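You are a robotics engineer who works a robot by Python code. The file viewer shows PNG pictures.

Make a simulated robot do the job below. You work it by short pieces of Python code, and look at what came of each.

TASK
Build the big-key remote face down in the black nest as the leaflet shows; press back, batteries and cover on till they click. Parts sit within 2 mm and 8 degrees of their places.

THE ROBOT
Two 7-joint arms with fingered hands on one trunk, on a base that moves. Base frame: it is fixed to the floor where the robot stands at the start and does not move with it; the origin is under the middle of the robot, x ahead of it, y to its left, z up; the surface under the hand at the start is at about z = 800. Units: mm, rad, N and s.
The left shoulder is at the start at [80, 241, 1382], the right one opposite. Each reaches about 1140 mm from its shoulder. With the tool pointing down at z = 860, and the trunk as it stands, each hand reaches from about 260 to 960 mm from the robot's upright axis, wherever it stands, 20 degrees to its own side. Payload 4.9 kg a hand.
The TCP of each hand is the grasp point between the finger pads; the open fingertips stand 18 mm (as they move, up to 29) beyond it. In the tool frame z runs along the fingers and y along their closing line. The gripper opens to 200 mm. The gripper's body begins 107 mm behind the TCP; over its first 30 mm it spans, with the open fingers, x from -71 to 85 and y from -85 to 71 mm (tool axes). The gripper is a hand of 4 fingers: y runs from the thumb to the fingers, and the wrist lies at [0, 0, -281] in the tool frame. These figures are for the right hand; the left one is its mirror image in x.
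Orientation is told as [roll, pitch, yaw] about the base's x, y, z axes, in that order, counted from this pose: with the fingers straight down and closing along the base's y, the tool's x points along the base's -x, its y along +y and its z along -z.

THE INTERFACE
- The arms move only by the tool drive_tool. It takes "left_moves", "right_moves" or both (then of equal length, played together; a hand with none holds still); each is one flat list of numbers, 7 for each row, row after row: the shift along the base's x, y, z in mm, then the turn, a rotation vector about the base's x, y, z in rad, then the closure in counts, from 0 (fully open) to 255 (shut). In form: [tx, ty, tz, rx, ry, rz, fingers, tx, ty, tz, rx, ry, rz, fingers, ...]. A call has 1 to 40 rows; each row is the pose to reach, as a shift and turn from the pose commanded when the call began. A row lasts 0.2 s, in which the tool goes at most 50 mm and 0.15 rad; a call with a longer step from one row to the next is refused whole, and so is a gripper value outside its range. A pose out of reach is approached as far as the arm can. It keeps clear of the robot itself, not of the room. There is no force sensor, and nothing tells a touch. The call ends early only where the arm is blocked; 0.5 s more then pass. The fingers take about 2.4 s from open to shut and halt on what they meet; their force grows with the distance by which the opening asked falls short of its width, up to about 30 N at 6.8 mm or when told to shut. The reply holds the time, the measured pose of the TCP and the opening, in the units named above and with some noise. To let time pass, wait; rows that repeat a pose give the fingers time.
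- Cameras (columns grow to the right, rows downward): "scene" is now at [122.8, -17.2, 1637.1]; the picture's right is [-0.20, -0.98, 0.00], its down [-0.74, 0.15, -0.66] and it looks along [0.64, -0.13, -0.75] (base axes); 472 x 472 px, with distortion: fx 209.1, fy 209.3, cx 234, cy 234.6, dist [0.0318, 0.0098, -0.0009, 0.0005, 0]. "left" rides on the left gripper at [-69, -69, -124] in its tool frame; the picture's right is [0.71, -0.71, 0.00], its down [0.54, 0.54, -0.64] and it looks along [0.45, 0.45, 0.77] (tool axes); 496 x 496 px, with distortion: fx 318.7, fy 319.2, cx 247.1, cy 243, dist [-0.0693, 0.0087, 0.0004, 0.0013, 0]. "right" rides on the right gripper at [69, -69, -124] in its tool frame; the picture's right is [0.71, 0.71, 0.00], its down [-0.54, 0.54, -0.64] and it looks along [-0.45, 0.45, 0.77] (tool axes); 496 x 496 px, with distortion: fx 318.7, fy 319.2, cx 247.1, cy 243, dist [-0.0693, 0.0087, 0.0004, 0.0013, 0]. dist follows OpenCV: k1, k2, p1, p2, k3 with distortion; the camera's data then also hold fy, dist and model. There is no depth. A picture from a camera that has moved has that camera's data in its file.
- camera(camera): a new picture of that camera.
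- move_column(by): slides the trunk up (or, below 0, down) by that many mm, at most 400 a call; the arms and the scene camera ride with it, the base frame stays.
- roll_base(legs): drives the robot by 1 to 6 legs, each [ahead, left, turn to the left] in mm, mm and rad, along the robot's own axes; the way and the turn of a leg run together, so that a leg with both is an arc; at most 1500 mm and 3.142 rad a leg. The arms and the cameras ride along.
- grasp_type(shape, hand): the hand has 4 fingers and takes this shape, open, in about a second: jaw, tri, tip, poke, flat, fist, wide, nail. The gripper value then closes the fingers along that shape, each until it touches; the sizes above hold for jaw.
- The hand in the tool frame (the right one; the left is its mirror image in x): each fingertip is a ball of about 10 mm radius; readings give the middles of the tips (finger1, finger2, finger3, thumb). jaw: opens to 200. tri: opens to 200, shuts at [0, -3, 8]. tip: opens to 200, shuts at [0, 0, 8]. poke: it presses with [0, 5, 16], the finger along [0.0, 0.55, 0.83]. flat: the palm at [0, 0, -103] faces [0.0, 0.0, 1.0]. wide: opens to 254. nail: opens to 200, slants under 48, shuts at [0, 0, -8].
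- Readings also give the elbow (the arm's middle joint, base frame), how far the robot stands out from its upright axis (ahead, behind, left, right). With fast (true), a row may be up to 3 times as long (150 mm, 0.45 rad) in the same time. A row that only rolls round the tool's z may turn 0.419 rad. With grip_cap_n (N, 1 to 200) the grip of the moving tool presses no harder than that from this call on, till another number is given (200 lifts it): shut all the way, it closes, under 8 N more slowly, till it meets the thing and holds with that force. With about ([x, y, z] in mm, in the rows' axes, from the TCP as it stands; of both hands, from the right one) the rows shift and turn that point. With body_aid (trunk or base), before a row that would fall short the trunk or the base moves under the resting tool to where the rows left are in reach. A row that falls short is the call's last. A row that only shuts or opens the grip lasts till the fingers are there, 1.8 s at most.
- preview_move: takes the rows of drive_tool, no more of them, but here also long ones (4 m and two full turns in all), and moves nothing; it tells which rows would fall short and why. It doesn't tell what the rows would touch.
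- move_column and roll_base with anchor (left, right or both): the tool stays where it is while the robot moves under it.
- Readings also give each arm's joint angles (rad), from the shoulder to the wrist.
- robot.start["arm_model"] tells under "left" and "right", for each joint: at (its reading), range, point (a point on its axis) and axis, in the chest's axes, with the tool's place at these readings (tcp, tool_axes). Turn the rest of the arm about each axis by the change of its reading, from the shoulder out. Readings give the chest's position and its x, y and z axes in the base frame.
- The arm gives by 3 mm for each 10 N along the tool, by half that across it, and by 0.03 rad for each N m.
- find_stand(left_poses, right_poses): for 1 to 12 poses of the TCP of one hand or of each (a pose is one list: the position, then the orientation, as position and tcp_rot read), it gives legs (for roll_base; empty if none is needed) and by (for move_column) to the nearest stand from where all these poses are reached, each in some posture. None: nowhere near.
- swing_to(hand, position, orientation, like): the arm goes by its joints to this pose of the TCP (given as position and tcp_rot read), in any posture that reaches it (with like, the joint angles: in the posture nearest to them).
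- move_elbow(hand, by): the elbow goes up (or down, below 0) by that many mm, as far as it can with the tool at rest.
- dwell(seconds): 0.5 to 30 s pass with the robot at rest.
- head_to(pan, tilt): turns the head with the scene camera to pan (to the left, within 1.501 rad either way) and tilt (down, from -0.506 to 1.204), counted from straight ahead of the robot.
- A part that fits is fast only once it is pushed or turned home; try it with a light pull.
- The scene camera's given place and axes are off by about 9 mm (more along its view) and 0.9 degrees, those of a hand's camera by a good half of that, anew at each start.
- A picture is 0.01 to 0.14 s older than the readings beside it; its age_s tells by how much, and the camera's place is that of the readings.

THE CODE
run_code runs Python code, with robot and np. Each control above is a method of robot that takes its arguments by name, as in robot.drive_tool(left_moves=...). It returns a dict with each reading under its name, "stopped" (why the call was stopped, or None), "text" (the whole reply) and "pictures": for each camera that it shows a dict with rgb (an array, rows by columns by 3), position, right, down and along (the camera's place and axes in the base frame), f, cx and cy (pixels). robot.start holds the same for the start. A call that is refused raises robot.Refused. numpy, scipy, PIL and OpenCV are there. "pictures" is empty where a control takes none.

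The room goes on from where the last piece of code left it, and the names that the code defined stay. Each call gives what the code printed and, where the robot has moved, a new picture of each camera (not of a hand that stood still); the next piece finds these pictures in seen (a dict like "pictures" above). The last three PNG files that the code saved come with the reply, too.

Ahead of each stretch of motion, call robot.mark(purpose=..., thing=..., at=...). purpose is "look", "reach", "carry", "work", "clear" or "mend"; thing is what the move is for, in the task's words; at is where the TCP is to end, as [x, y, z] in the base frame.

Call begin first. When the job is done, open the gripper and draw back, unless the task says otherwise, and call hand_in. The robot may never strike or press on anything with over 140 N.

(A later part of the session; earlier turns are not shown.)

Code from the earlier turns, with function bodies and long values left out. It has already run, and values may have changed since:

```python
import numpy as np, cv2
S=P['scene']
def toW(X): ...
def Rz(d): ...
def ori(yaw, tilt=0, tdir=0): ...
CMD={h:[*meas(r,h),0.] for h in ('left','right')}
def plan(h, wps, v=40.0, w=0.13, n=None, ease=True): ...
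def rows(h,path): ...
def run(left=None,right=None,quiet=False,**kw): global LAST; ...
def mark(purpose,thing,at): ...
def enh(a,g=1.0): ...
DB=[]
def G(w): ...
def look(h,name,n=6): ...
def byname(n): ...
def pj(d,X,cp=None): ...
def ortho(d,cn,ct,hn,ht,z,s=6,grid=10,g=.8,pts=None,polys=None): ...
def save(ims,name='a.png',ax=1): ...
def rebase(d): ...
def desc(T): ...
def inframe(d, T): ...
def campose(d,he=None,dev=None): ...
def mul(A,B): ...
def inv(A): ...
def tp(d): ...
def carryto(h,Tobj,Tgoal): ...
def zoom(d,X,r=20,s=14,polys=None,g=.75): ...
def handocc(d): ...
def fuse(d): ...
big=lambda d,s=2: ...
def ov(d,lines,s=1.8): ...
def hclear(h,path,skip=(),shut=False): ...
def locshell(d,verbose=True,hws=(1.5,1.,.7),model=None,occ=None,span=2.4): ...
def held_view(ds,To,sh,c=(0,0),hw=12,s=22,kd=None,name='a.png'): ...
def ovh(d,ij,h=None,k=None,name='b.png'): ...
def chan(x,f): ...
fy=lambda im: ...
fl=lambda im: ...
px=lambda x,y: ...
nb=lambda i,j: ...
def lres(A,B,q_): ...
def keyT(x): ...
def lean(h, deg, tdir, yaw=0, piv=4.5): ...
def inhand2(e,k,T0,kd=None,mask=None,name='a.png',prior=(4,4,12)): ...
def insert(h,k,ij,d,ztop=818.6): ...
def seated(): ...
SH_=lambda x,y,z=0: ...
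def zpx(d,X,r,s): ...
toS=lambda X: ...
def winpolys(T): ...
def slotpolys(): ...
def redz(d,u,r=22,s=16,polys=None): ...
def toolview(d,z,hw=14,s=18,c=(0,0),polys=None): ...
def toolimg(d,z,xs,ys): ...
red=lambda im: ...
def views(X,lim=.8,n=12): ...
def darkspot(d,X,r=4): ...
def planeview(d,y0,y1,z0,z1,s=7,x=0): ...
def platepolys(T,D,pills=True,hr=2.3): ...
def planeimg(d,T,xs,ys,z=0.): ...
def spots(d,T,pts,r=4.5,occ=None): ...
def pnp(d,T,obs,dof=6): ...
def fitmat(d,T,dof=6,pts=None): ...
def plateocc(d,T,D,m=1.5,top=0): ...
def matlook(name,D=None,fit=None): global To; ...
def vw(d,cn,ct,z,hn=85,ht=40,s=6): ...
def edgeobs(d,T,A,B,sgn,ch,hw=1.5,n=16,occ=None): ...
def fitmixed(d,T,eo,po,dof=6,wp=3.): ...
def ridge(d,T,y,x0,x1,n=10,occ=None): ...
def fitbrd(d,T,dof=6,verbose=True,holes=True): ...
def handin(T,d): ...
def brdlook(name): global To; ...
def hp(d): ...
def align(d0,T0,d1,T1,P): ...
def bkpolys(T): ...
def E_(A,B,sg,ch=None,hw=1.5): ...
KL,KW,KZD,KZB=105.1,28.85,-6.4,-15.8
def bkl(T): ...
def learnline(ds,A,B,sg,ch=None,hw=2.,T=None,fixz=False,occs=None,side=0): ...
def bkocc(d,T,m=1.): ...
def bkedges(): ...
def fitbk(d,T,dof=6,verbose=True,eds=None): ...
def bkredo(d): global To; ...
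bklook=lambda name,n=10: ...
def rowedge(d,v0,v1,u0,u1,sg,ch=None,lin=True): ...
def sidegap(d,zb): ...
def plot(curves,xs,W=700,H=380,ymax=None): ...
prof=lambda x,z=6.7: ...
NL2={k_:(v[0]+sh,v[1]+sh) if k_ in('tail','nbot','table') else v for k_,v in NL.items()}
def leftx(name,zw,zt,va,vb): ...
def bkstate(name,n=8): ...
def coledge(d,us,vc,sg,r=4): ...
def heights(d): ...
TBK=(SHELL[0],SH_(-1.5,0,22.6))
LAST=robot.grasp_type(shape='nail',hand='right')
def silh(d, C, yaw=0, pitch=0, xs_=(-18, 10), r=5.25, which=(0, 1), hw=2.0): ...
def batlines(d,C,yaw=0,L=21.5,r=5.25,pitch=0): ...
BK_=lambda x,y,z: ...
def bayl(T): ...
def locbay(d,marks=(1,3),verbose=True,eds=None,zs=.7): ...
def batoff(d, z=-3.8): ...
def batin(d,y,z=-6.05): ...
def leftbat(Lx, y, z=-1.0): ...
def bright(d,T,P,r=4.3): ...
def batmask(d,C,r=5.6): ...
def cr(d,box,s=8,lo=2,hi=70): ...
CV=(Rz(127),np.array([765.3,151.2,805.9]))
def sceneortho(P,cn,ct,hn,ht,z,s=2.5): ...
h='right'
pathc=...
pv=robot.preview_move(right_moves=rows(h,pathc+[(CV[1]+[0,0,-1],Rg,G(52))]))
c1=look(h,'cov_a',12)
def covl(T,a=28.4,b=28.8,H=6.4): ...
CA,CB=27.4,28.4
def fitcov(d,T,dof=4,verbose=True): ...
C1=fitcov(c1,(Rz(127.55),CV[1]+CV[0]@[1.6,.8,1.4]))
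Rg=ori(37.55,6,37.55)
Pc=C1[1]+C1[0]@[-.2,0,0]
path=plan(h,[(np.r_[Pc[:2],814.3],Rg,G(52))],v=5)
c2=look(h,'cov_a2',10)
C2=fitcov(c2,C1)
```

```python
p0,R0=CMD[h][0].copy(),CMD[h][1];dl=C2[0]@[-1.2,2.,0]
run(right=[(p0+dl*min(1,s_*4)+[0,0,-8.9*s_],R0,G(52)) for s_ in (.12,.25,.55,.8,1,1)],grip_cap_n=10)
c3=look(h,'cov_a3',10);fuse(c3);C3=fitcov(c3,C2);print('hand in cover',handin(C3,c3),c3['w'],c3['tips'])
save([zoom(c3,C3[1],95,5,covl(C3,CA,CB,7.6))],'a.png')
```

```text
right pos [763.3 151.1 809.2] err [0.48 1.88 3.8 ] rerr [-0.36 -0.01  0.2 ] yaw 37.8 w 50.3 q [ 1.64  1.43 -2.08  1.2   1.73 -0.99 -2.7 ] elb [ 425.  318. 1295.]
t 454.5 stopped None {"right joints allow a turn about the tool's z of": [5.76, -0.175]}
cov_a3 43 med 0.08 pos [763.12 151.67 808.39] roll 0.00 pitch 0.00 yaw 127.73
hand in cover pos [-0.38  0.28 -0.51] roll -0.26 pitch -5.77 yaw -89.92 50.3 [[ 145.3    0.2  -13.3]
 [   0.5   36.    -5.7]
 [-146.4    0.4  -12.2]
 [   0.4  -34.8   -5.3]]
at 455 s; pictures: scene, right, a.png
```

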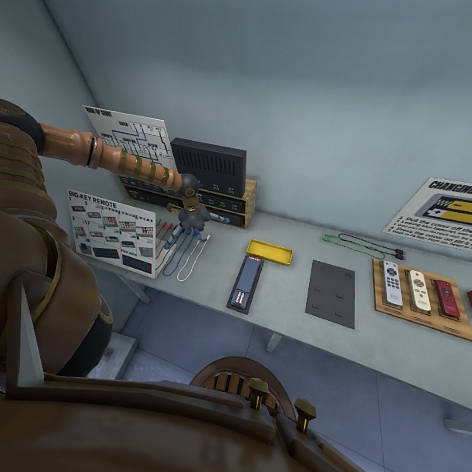

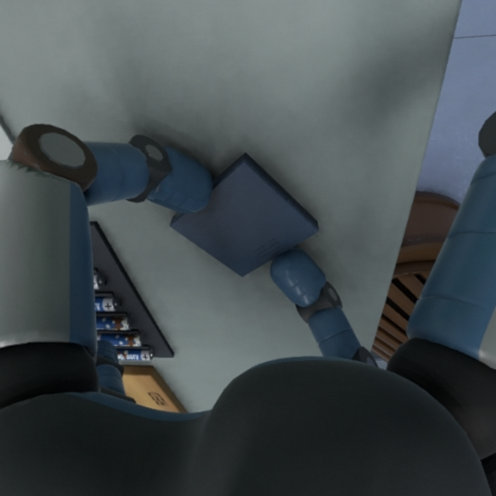

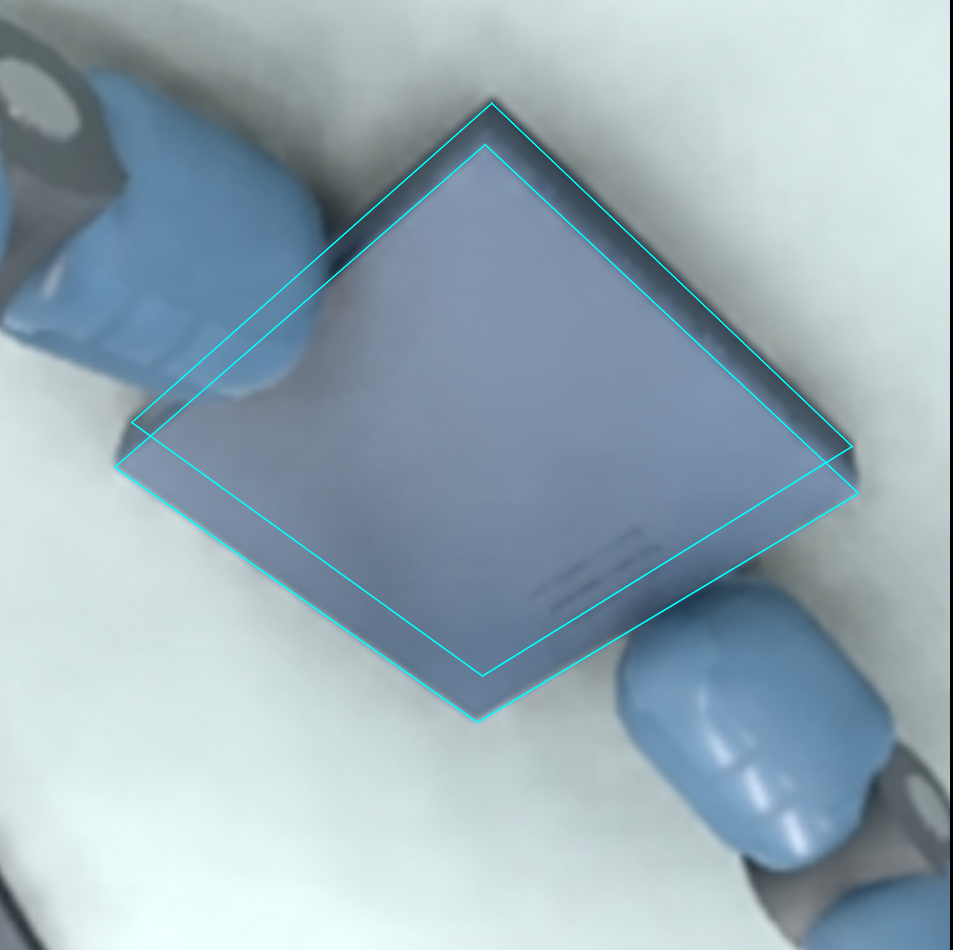

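```python
p0,R0=CMD[h][0].copy(),CMD[h][1];gc=G(40);p=p0+[0,0,-1.4]
run(right=[(p0+[0,0,-.6],R0,G(46)),(p,R0,gc),(p,R0,gc),(p,R0,gc)],grip_cap_n=2.6)
c4=look(h,'cov_g',10);fuse(c4);C4=fitcov(c4,C3);print('hand in cover',handin(C4,c4),c4['w'],c4['tips'])
C46=fitcov(c4,C4,6);print('6dof',handin(C46,c4));print('before 6dof',handin(fitcov(c3,C3,6),c3))
save([zoom(c4,C4[1],95,5,covl(C4,CA,CB,7.6))],'a.png')
```

```text
right pos [762.81 151.21 807.5 ] err [-0.01  2.    3.5 ] rerr [-0.36 -0.01  0.2 ] yaw 37.8 w 50.2 q [ 1.64  1.43 -2.08  1.2   1.73 -0.99 -2.7 ] elb [ 425.  320. 1293.]
t 455.6 stopped None {"right joints allow a turn about the tool's z of": [5.76, -0.175]}
cov_g 43 med 0.07 pos [762.95 151.82 808.48] roll 0.00 pitch 0.00 yaw 127.56
hand in cover pos [ 0.07  0.44 -1.11] roll -0.32 pitch -5.76 yaw -89.85 50.2 [[ 134.4    0.3   -3.7]
 [   0.3   34.3   -6.6]
 [-135.4    1.2   -5.5]
 [   0.4  -34.8   -5.3]]
cov_g 43 med 0.06 pos [762.9  151.56 808.79] roll 0.15 pitch 0.42 yaw 127.47
6dof pos [ 0.25  0.23 -1.43] roll 0.10 pitch -5.92 yaw -89.81
cov_a3 43 med 0.10 pos [763.03 151.29 808.86] roll 0.28 pitch 0.48 yaw 127.65
before 6dof pos [-0.12 -0.03 -0.98] roll 0.23 pitch -6.05 yaw -89.89
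at 456 s; pictures: scene, a.png
```

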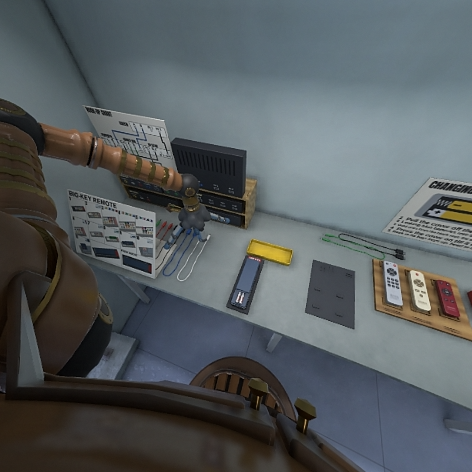

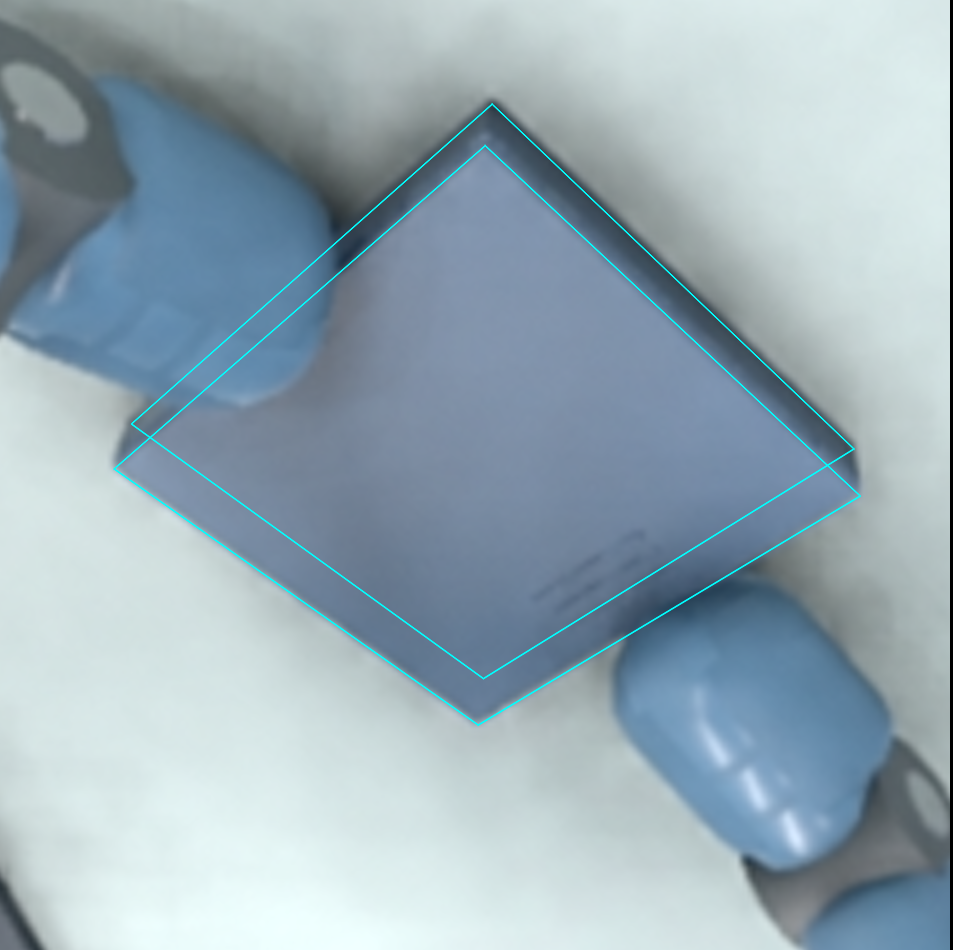

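```python
p0,R0=CMD[h][0].copy(),CMD[h][1];To=mul(inv(tp(c4)),C4)
mark('carry','cover',BK_(-77,0,4))
run(right=[(p0+[0,0,dz],R0,gc) for dz in (1.5,4,9,17,25,30)],grip_cap_n=2.6)
c5=look(h,'cov_b',10);fuse(c5);print(c5['w'],c5['tips'])
if c5['w']>44:
    C5=fitcov(c5,mul(tp(c5),To),6);print('hand in cover',handin(C5,c5));save([zoom(c5,C5[1],95,5,covl(C5,CA,CB,7.6))],'a.png')
```

```text
right pos [763.39 151.3  836.9 ] err [0.57 2.09 2.9 ] rerr [-0.39  0.04  0.2 ] yaw 37.8 w 49.7 q [ 1.65  1.48 -2.08  1.25  1.75 -1.   -2.68] elb [ 418.  316. 1316.]
t 457.1 stopped None {"right joints allow a turn about the tool's z of": [5.76, -0.349]}
49.7 [[ 133.2   -0.7   -3.8]
 [   0.3   34.3   -6.6]
 [-139.4    0.6   -6.7]
 [   0.2  -33.7   -6.6]]
cov_b 43 med 0.06 pos [763.9  151.98 834.09] roll 0.07 pitch 0.28 yaw 127.59
hand in cover pos [-0.02  0.87  1.29] roll 0.04 pitch -5.81 yaw -89.85
at 457 s; pictures: scene, right, a.png
```

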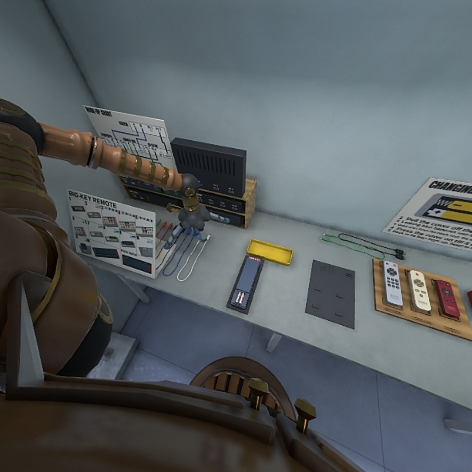

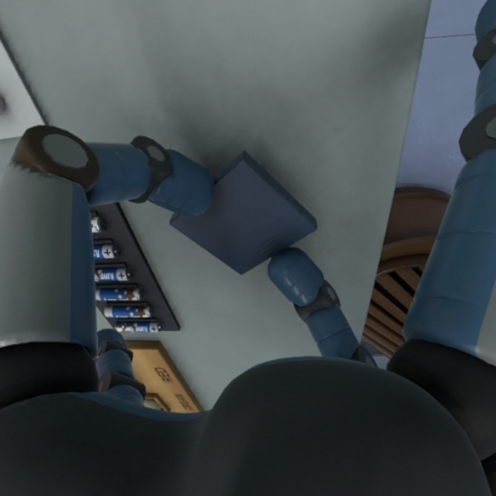

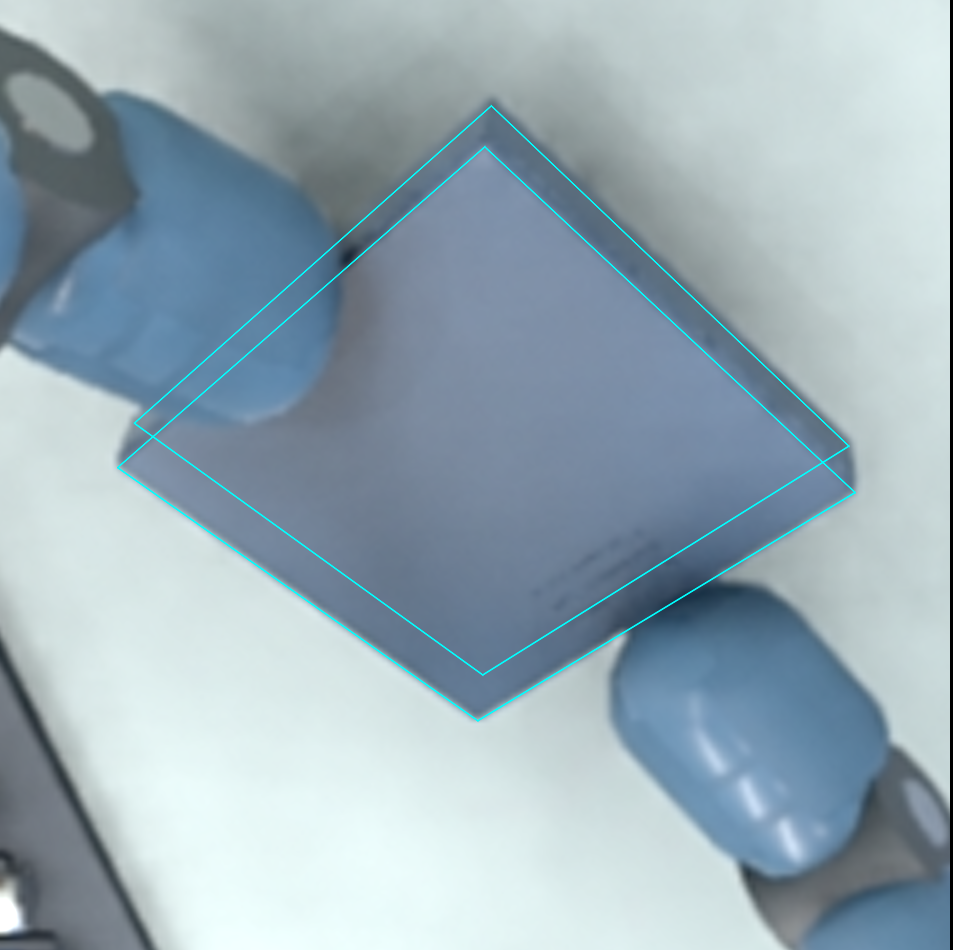

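```python
c5b=look(h,'cov_b2',6);fuse(c5b);print('again',handin(fitcov(c5b,C5,6,False),c5b))
To=mul(inv(tp(c5)),C5);rebase(c5)
Tg=(TBK[0],BK_(-76.8,0,16));p,R=carryto(h,C5,Tg);R0=CMD[h][1]
Ra=lambda a_:Rz(a_)@R0
path=plan(h,[([762,185,866],Ra(-3),gc),([752,560,884],Ra(-62),gc),([738,1000,884],Ra(-124),gc),(p+[0,-14,17],R,gc),(p,R,gc)],v=36,w=.1)
pv=robot.preview_move(right_moves=rows(h,path));print(len(path),p,pv['text'][:40],hclear(h,path))
assert 'every row' in pv['text']
run(right=path,grip_cap_n=3)
c6=look(h,'cov_c',12);fuse(c6);print(c6['w'],c6['tips'])
C6=fitcov(c6,mul(tp(c6),To),6);print('hand in cover',handin(C6,c6))
save([ov(c6,bayl(TBK)+covl(C6,CA,CB,7.6),3)[150:1150,150:1350]],'a.png')
save([big(c6,3)[150:1150,150:1350]],'b.png')
```

```text
again pos [-0.02  0.87  1.28] roll 0.05 pitch -5.81 yaw -89.84
rebase right [763.21 151.43 835.38] shift [0.39 2.22 1.38] [-0.35  0.06  0.18]
29 [ 734.78 1117.83  854.89] every row is in reach
right fingertips a {'posts': (31.3, 28)}
right pos [ 734.91 1118.41  854.5 ] err [ 0.13  0.58 -0.39] rerr [-0.04  0.15  0.23] yaw -89.4 w 49.7 q [ 0.17  1.06 -1.78  1.95  1.05 -1.68  1.83] elb [ 806.  736. 1153.]
t 464.1 stopped None {"right joints allow a turn about the tool's z of": [1.396, -5.061]}
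49.7 [[ 132.2    0.2   -2.1]
 [   0.3   34.3   -6.6]
 [-131.8   -0.3   -1.5]
 [  -0.2  -32.7   -6.7]]
cov_c 41 med 0.08 pos [ 729.22 1124.23  861.74] roll 4.03 pitch -0.09 yaw 0.81
hand in cover pos [ 5.69 -6.16 -7.29] roll -0.21 pitch -9.96 yaw -90.19
at 464 s; pictures: scene, right, a.png, b.png
```

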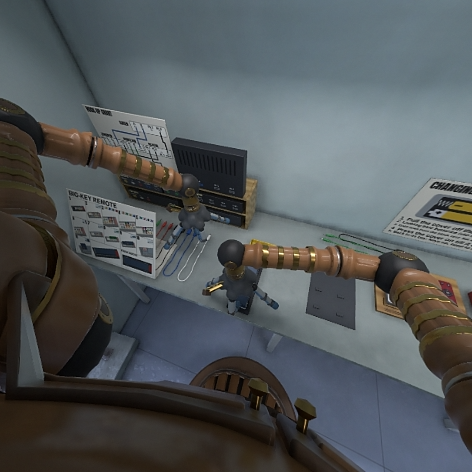

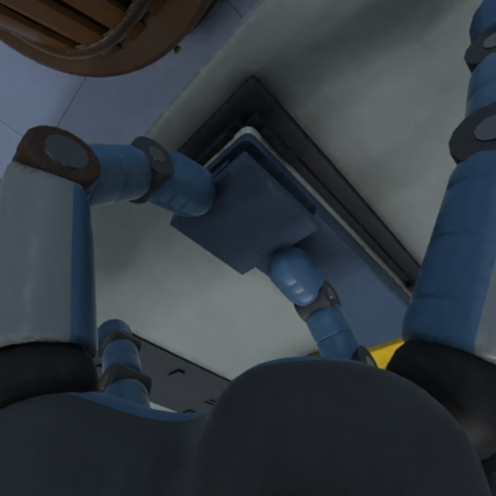

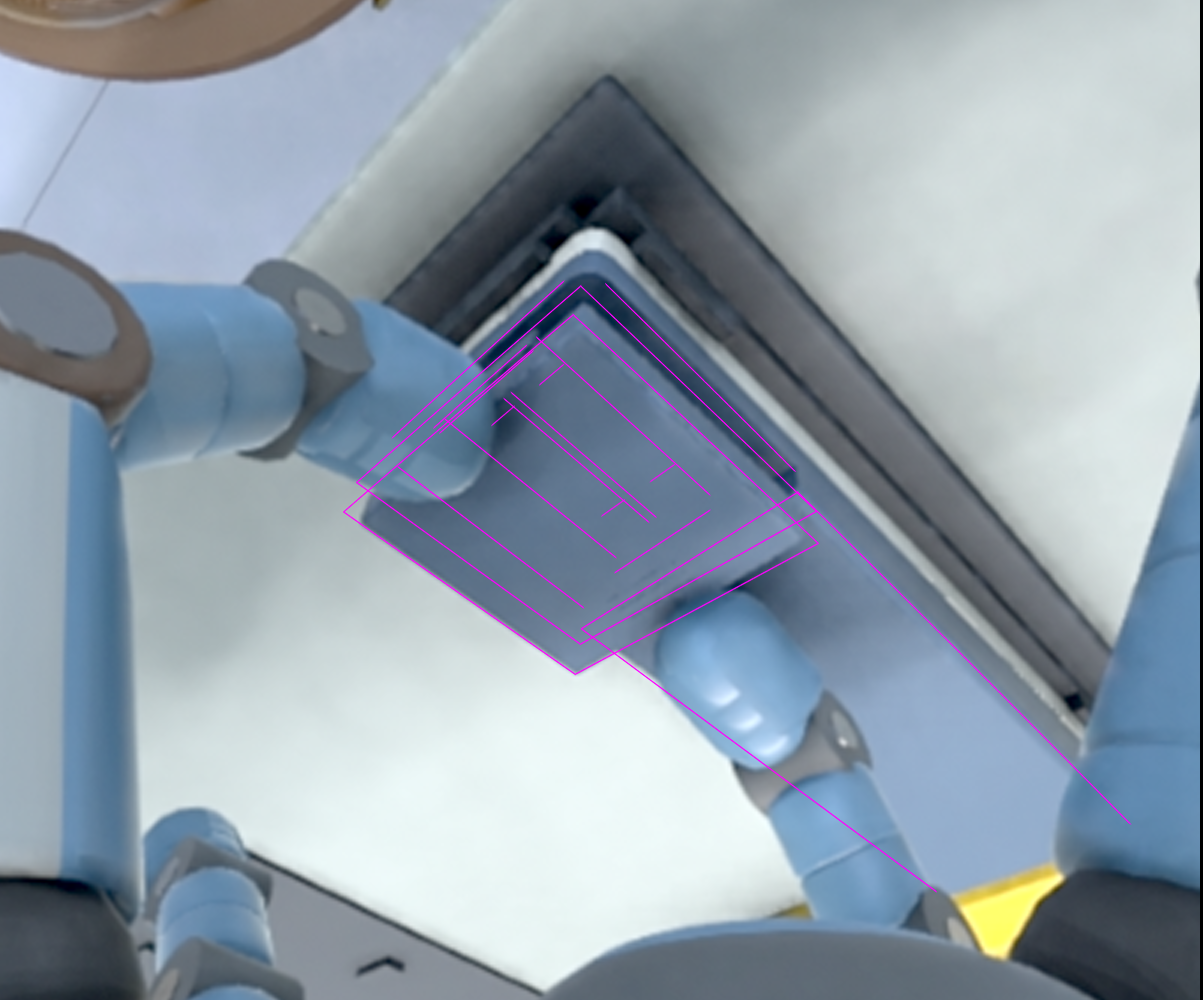

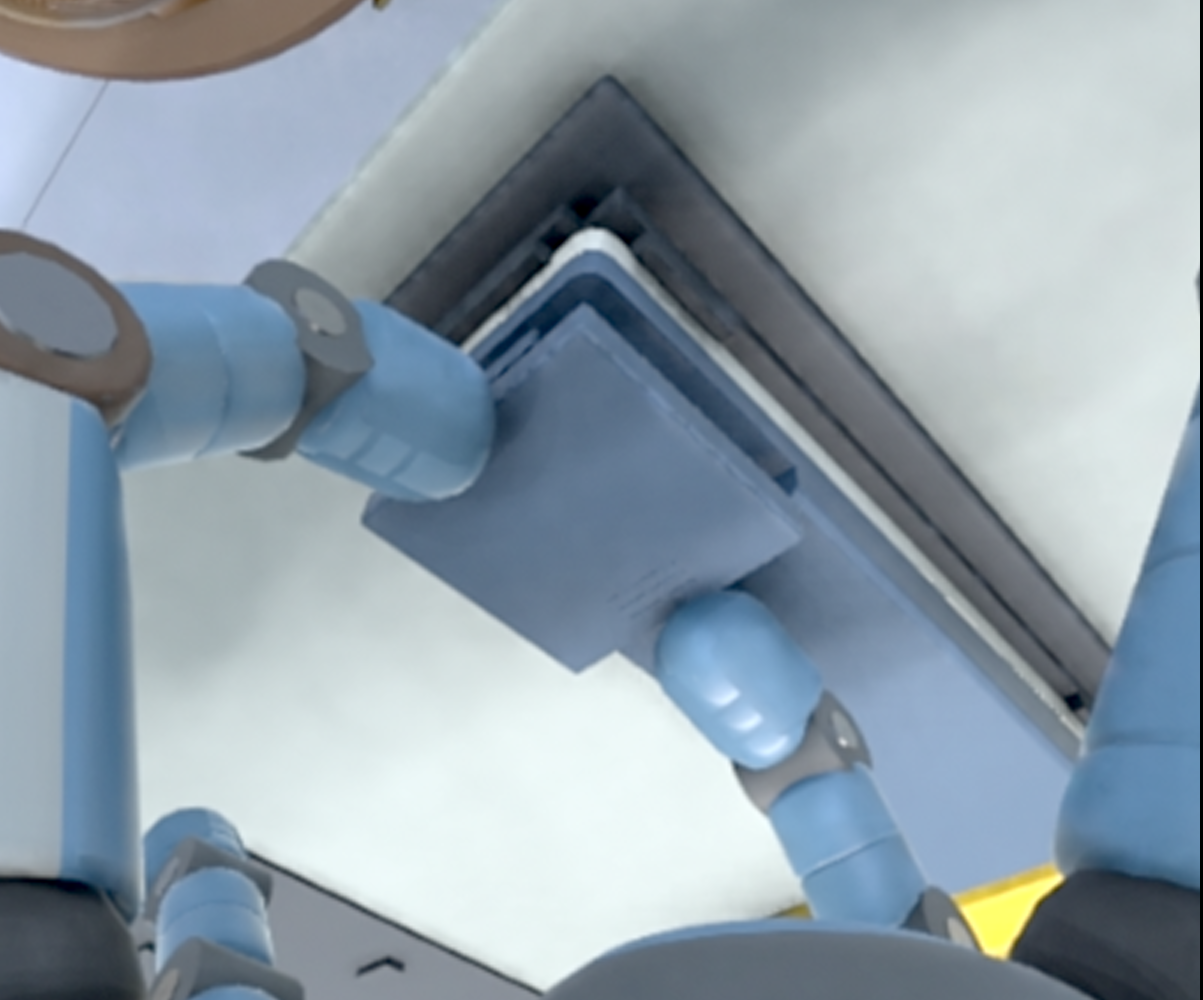

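```python
Tc=mul(tp(c6),To)
print(desc(Tc), desc(mul(inv(TBK),Tc)))
save([big(c6,2)],'a.png')
save([ov(c6,covl(Tc,CA,CB,7.6)+bayl(TBK),2)],'b.png')
```

```text
pos [ 735.02 1117.8   852.76] roll -0.12 pitch 0.17 yaw 0.44 pos [-76.58   0.84  15.16] roll -0.12 pitch 0.17 yaw 0.19
at 464 s; pictures: a.png, b.png
```

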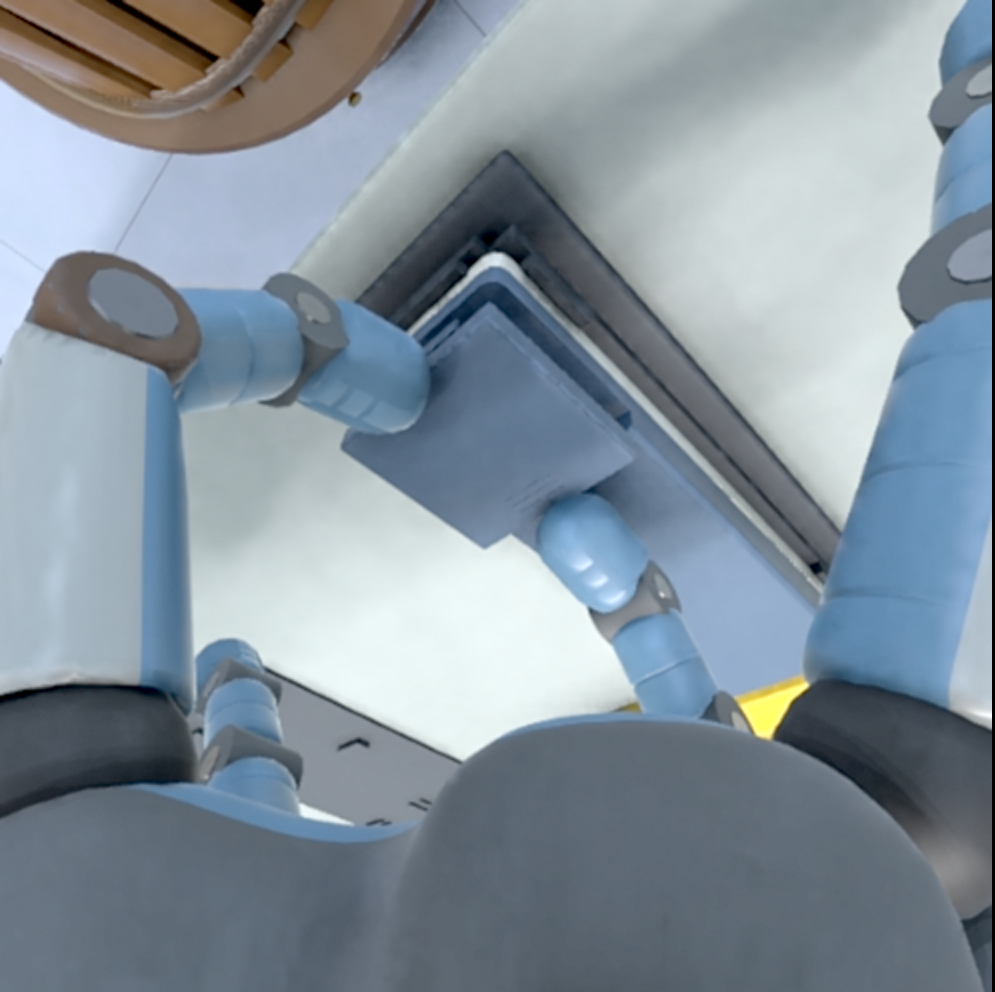

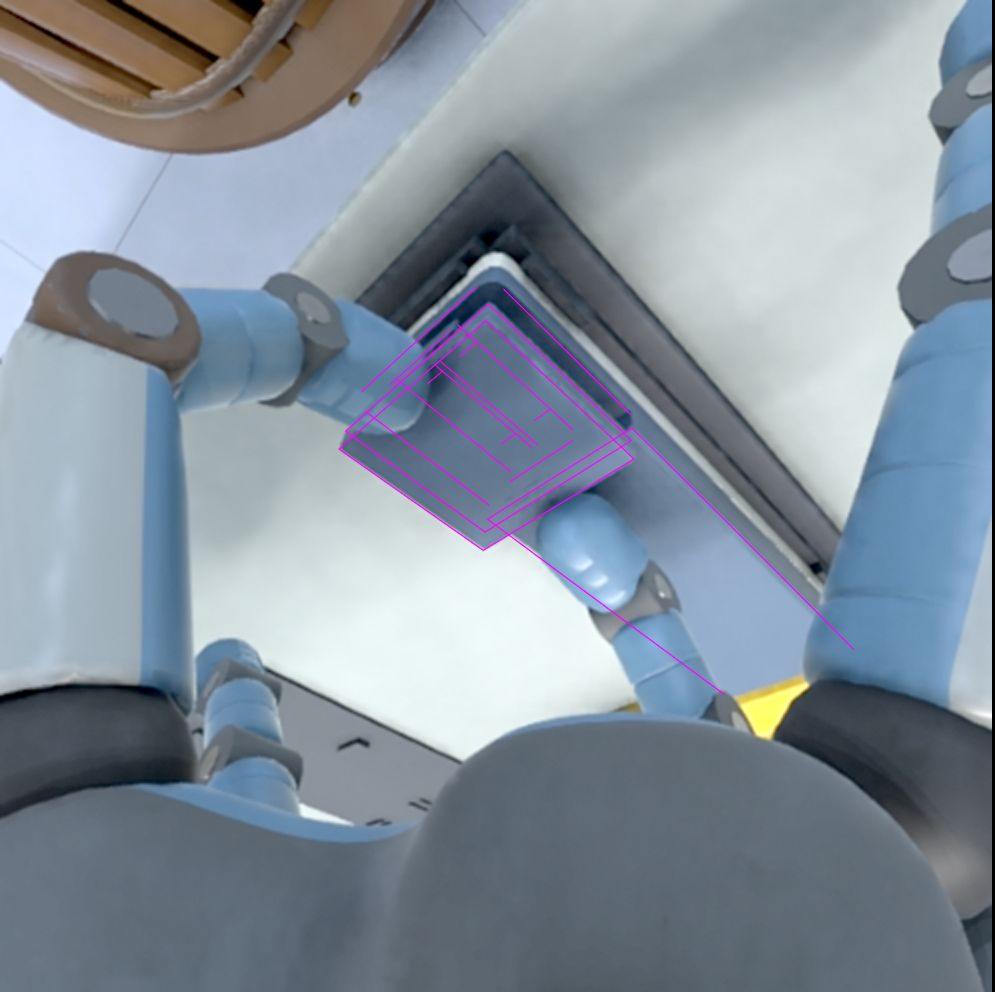

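```python
save([zoom(c6,BK_(-80,10,8),85,6)],'a.png')
save([zoom(c6,BK_(-80,10,8),85,6,polys=covl(Tc,CA,CB,7.6)[:4])],'b.png')
```

```text
at 464 s; pictures: a.png, b.png
```

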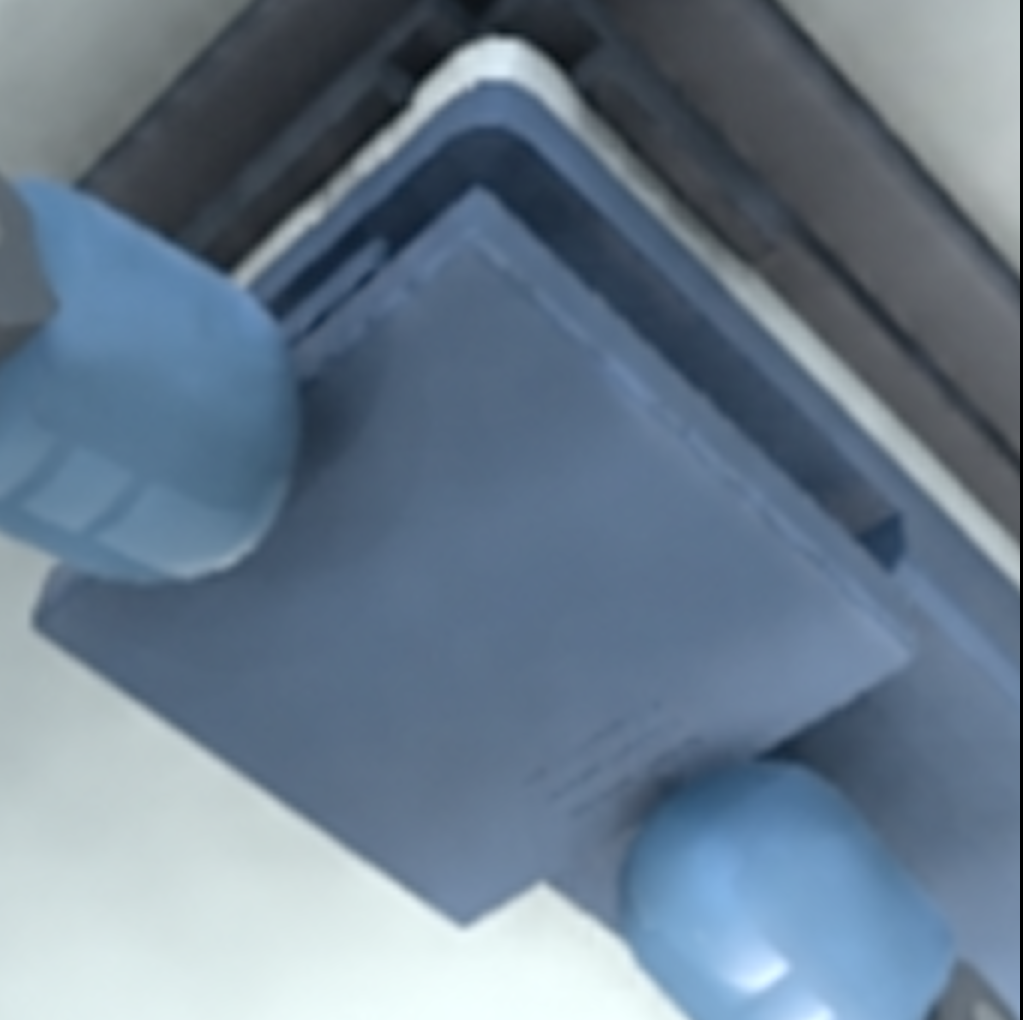

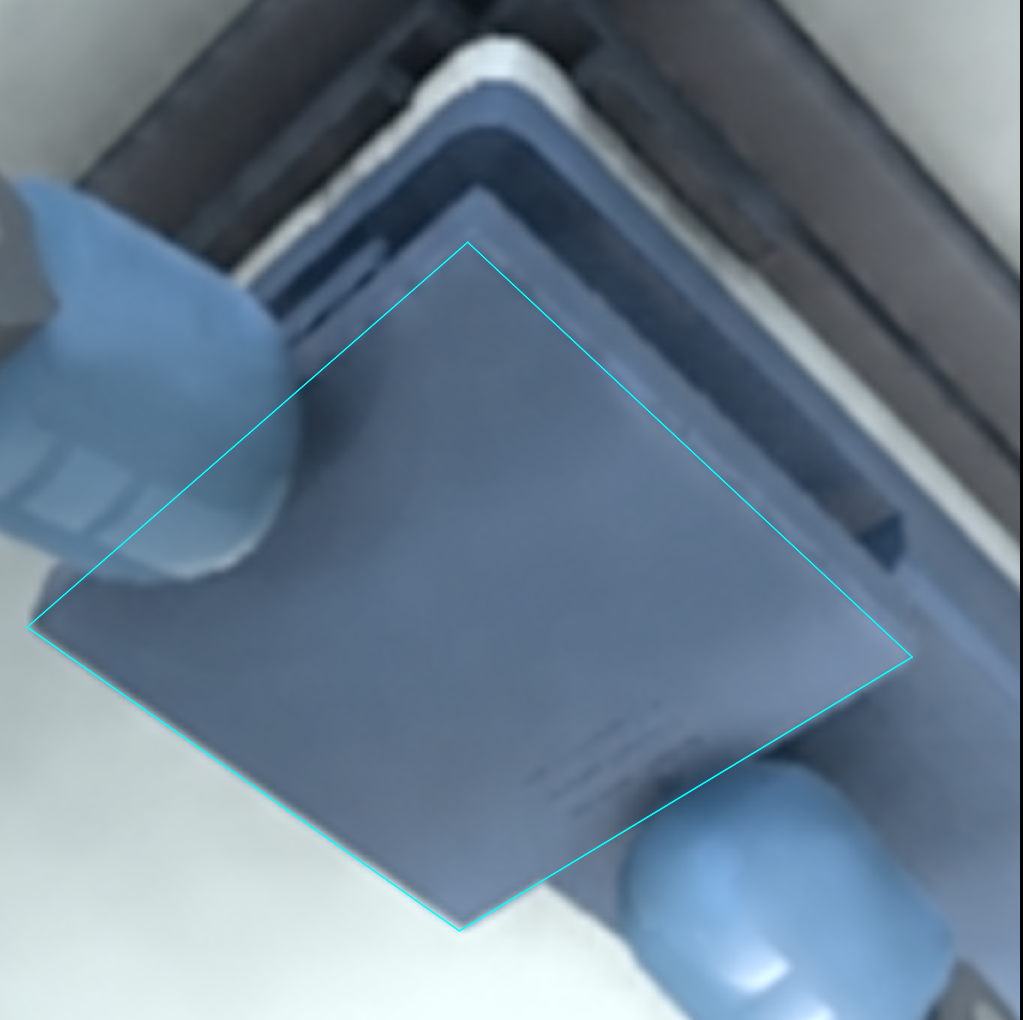

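```python
def covocc(d,T,o,m=1.5):
    P=np.array([[x,y,z] for x in (-CA-m,CA+m) for y in (-CB-m,CB+m) for z in (0,-8.5)])@T[0].T+T[1]
    cv2.fillConvexPoly(o,cv2.convexHull(np.round(pj(d,P)).astype(np.int32)),1);return o
fuse(c6);oc=covocc(c6,mul(tp(c6),To),bkocc(c6,TBK))
locshell(c6,occ=oc)
Tc=mul(tp(c6),To);print(desc(mul(inv(TBK),Tc)))
print(NL2)
L_=[BK_(*a) for a in [(-47.5,KW,KZD),(-47.5,KW,0),(-47.5,KW-8,0),(-47.5,KW-8,KZD),(-47.5,KW,KZD),(-KL,KW,KZD),(-KL,0,KZD),(-KL,KW,KZD)]]
save([zoom(c6,BK_(-80,20,0),85,6,polys=[np.array(L_),np.array([BK_(-47.5,KW,0),BK_(20,KW,0)]),np.array([BK_(-47.5,-KW,0),BK_(20,-KW,0)]),np.array([BK_(-102.5,12.8,-1.7),BK_(-102.5,0,-1.7),BK_(-101,0,-1.7),BK_(-101,12.8,-1.7)])])],'a.png')
im=big(c6,2).copy()
for e in c6['E']: cv2.circle(im,tuple(np.round((np.array(e[3])+.5)*2).astype(int)),2,(255,0,0),-1)
save([im],'b.png')
```

```text
cov_c edges 56 good 56 med px 0.04 corr [-0.06 -0.3   0.09 -0.   -0.01 -0.03]
pos [-76.64   0.54  15.25] roll -0.12 pitch 0.16 yaw 0.17
{'tail': (array([-121.67,  -40.72,   -9.09]), array([-121.65,   39.28,   -9.09])), 'nbot': (array([-115.95,  -45.14,  -14.87]), array([124.05, -45.22, -14.87])), 'ftop': (array([-115.  ,   45.85,  -11.23]), array([125.  ,  45.77, -11.23])), 'head': (array([130.82, -40.  , -10.7 ]), array([129.7,  40. , -10.7])), 'table': (array([-141.08,  -60.72,  -16.36]), array([-141.  ,   59.28,  -16.36]))}
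at 464 s; pictures: a.png, b.png
```

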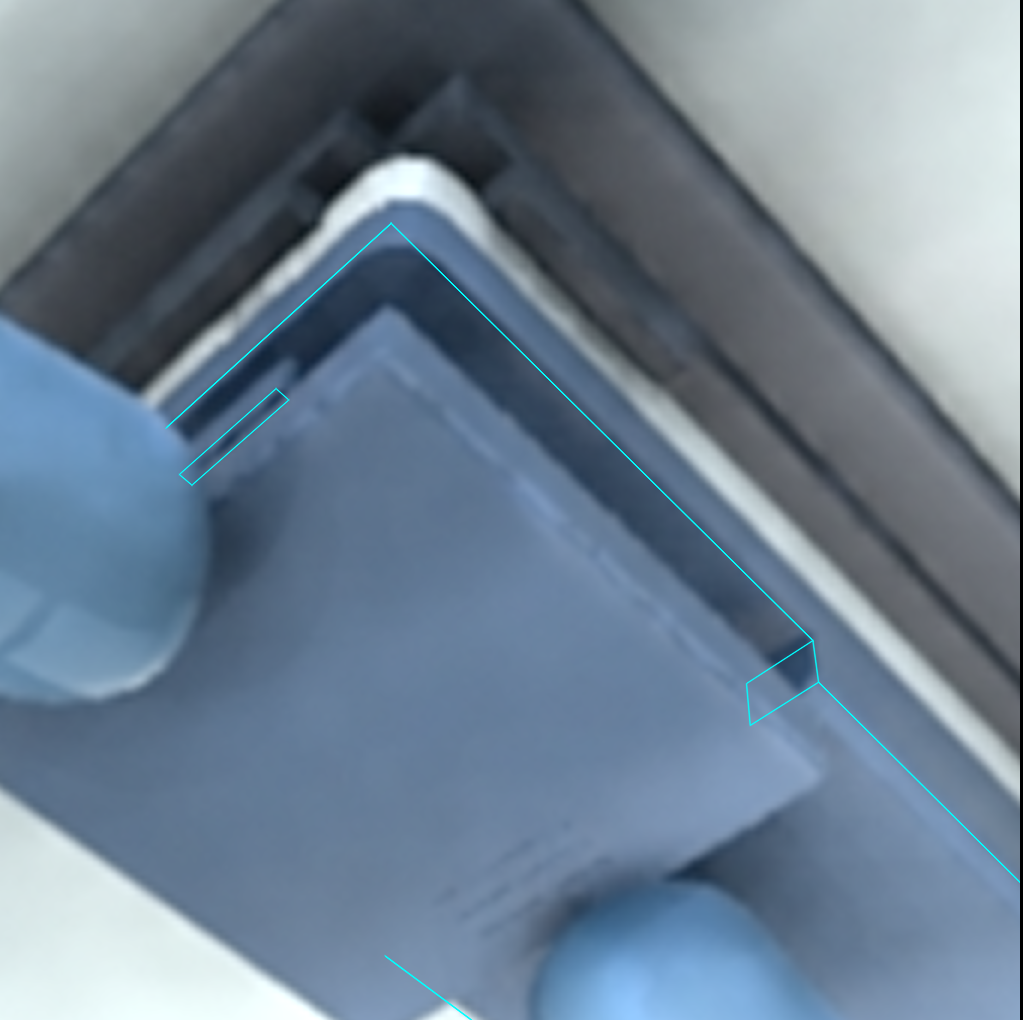

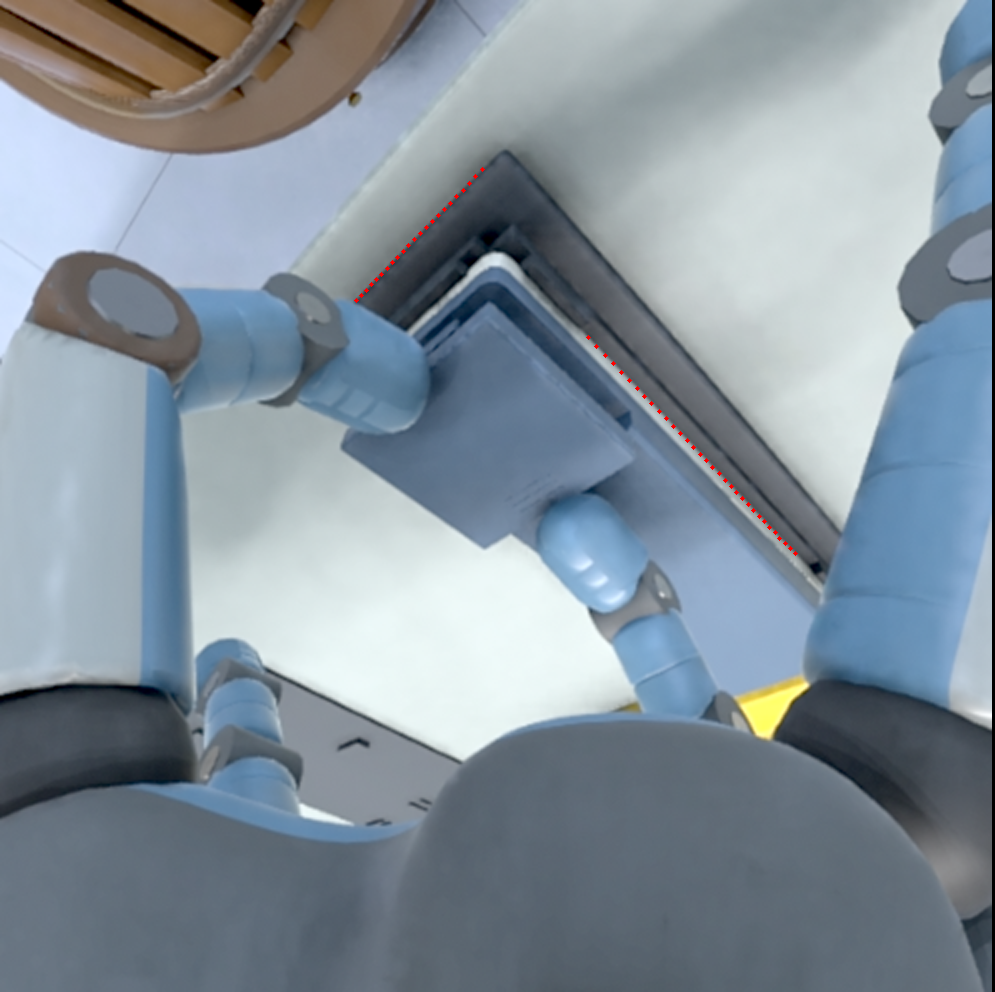

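```python
print([ (d['name']) for d in DB][-45:] if isinstance(DB,list) else list(DB)[-45:])
```

```text
['bk_a2', 'bk_g', 'bk_b', 'l_bk', 'bk_c', 'l_bk_c', 'bk_d', 'l_bk_d', 'bk_e', 'l_bk_e', 'bk_f', 'l_bk_f', 'bk_h', 'l_bk_h', 'l_bk_i', 'bk_i', 'l_bk_j', 'bk_j', 'bat1_a', 'bat1_a2', 'bat1_g', 'bat1_b', 'bat1_c', 'bat1_d', 'bat1_e', 'l_bat1', 'bat1_p', 'l_bat1p', 'bat1_f', 'l_bat1f', 'bat2_a', 'bat2_g', 'bat2_b', 'bat2_c', 'bat2_d', 'bat2_e', 'bat2_f', 'l_bat2f', 'cov_a', 'cov_a2', 'cov_a3', 'cov_g', 'cov_b', 'cov_b2', 'cov_c']
at 464 s; pictures: none, as the robot has not moved
```

```python
d=byname('bat2_f');save([zoom(d,BK_(-78,0,-4),95,5)],'a.png')
d=byname('cov_b2');save([zoom(d,mul(tp(d),To)[1],95,5)],'b.png')
d=byname('cov_a');save([big(d,2)],'c.png')
```

```text
at 464 s; pictures: a.png, b.png, c.png
```

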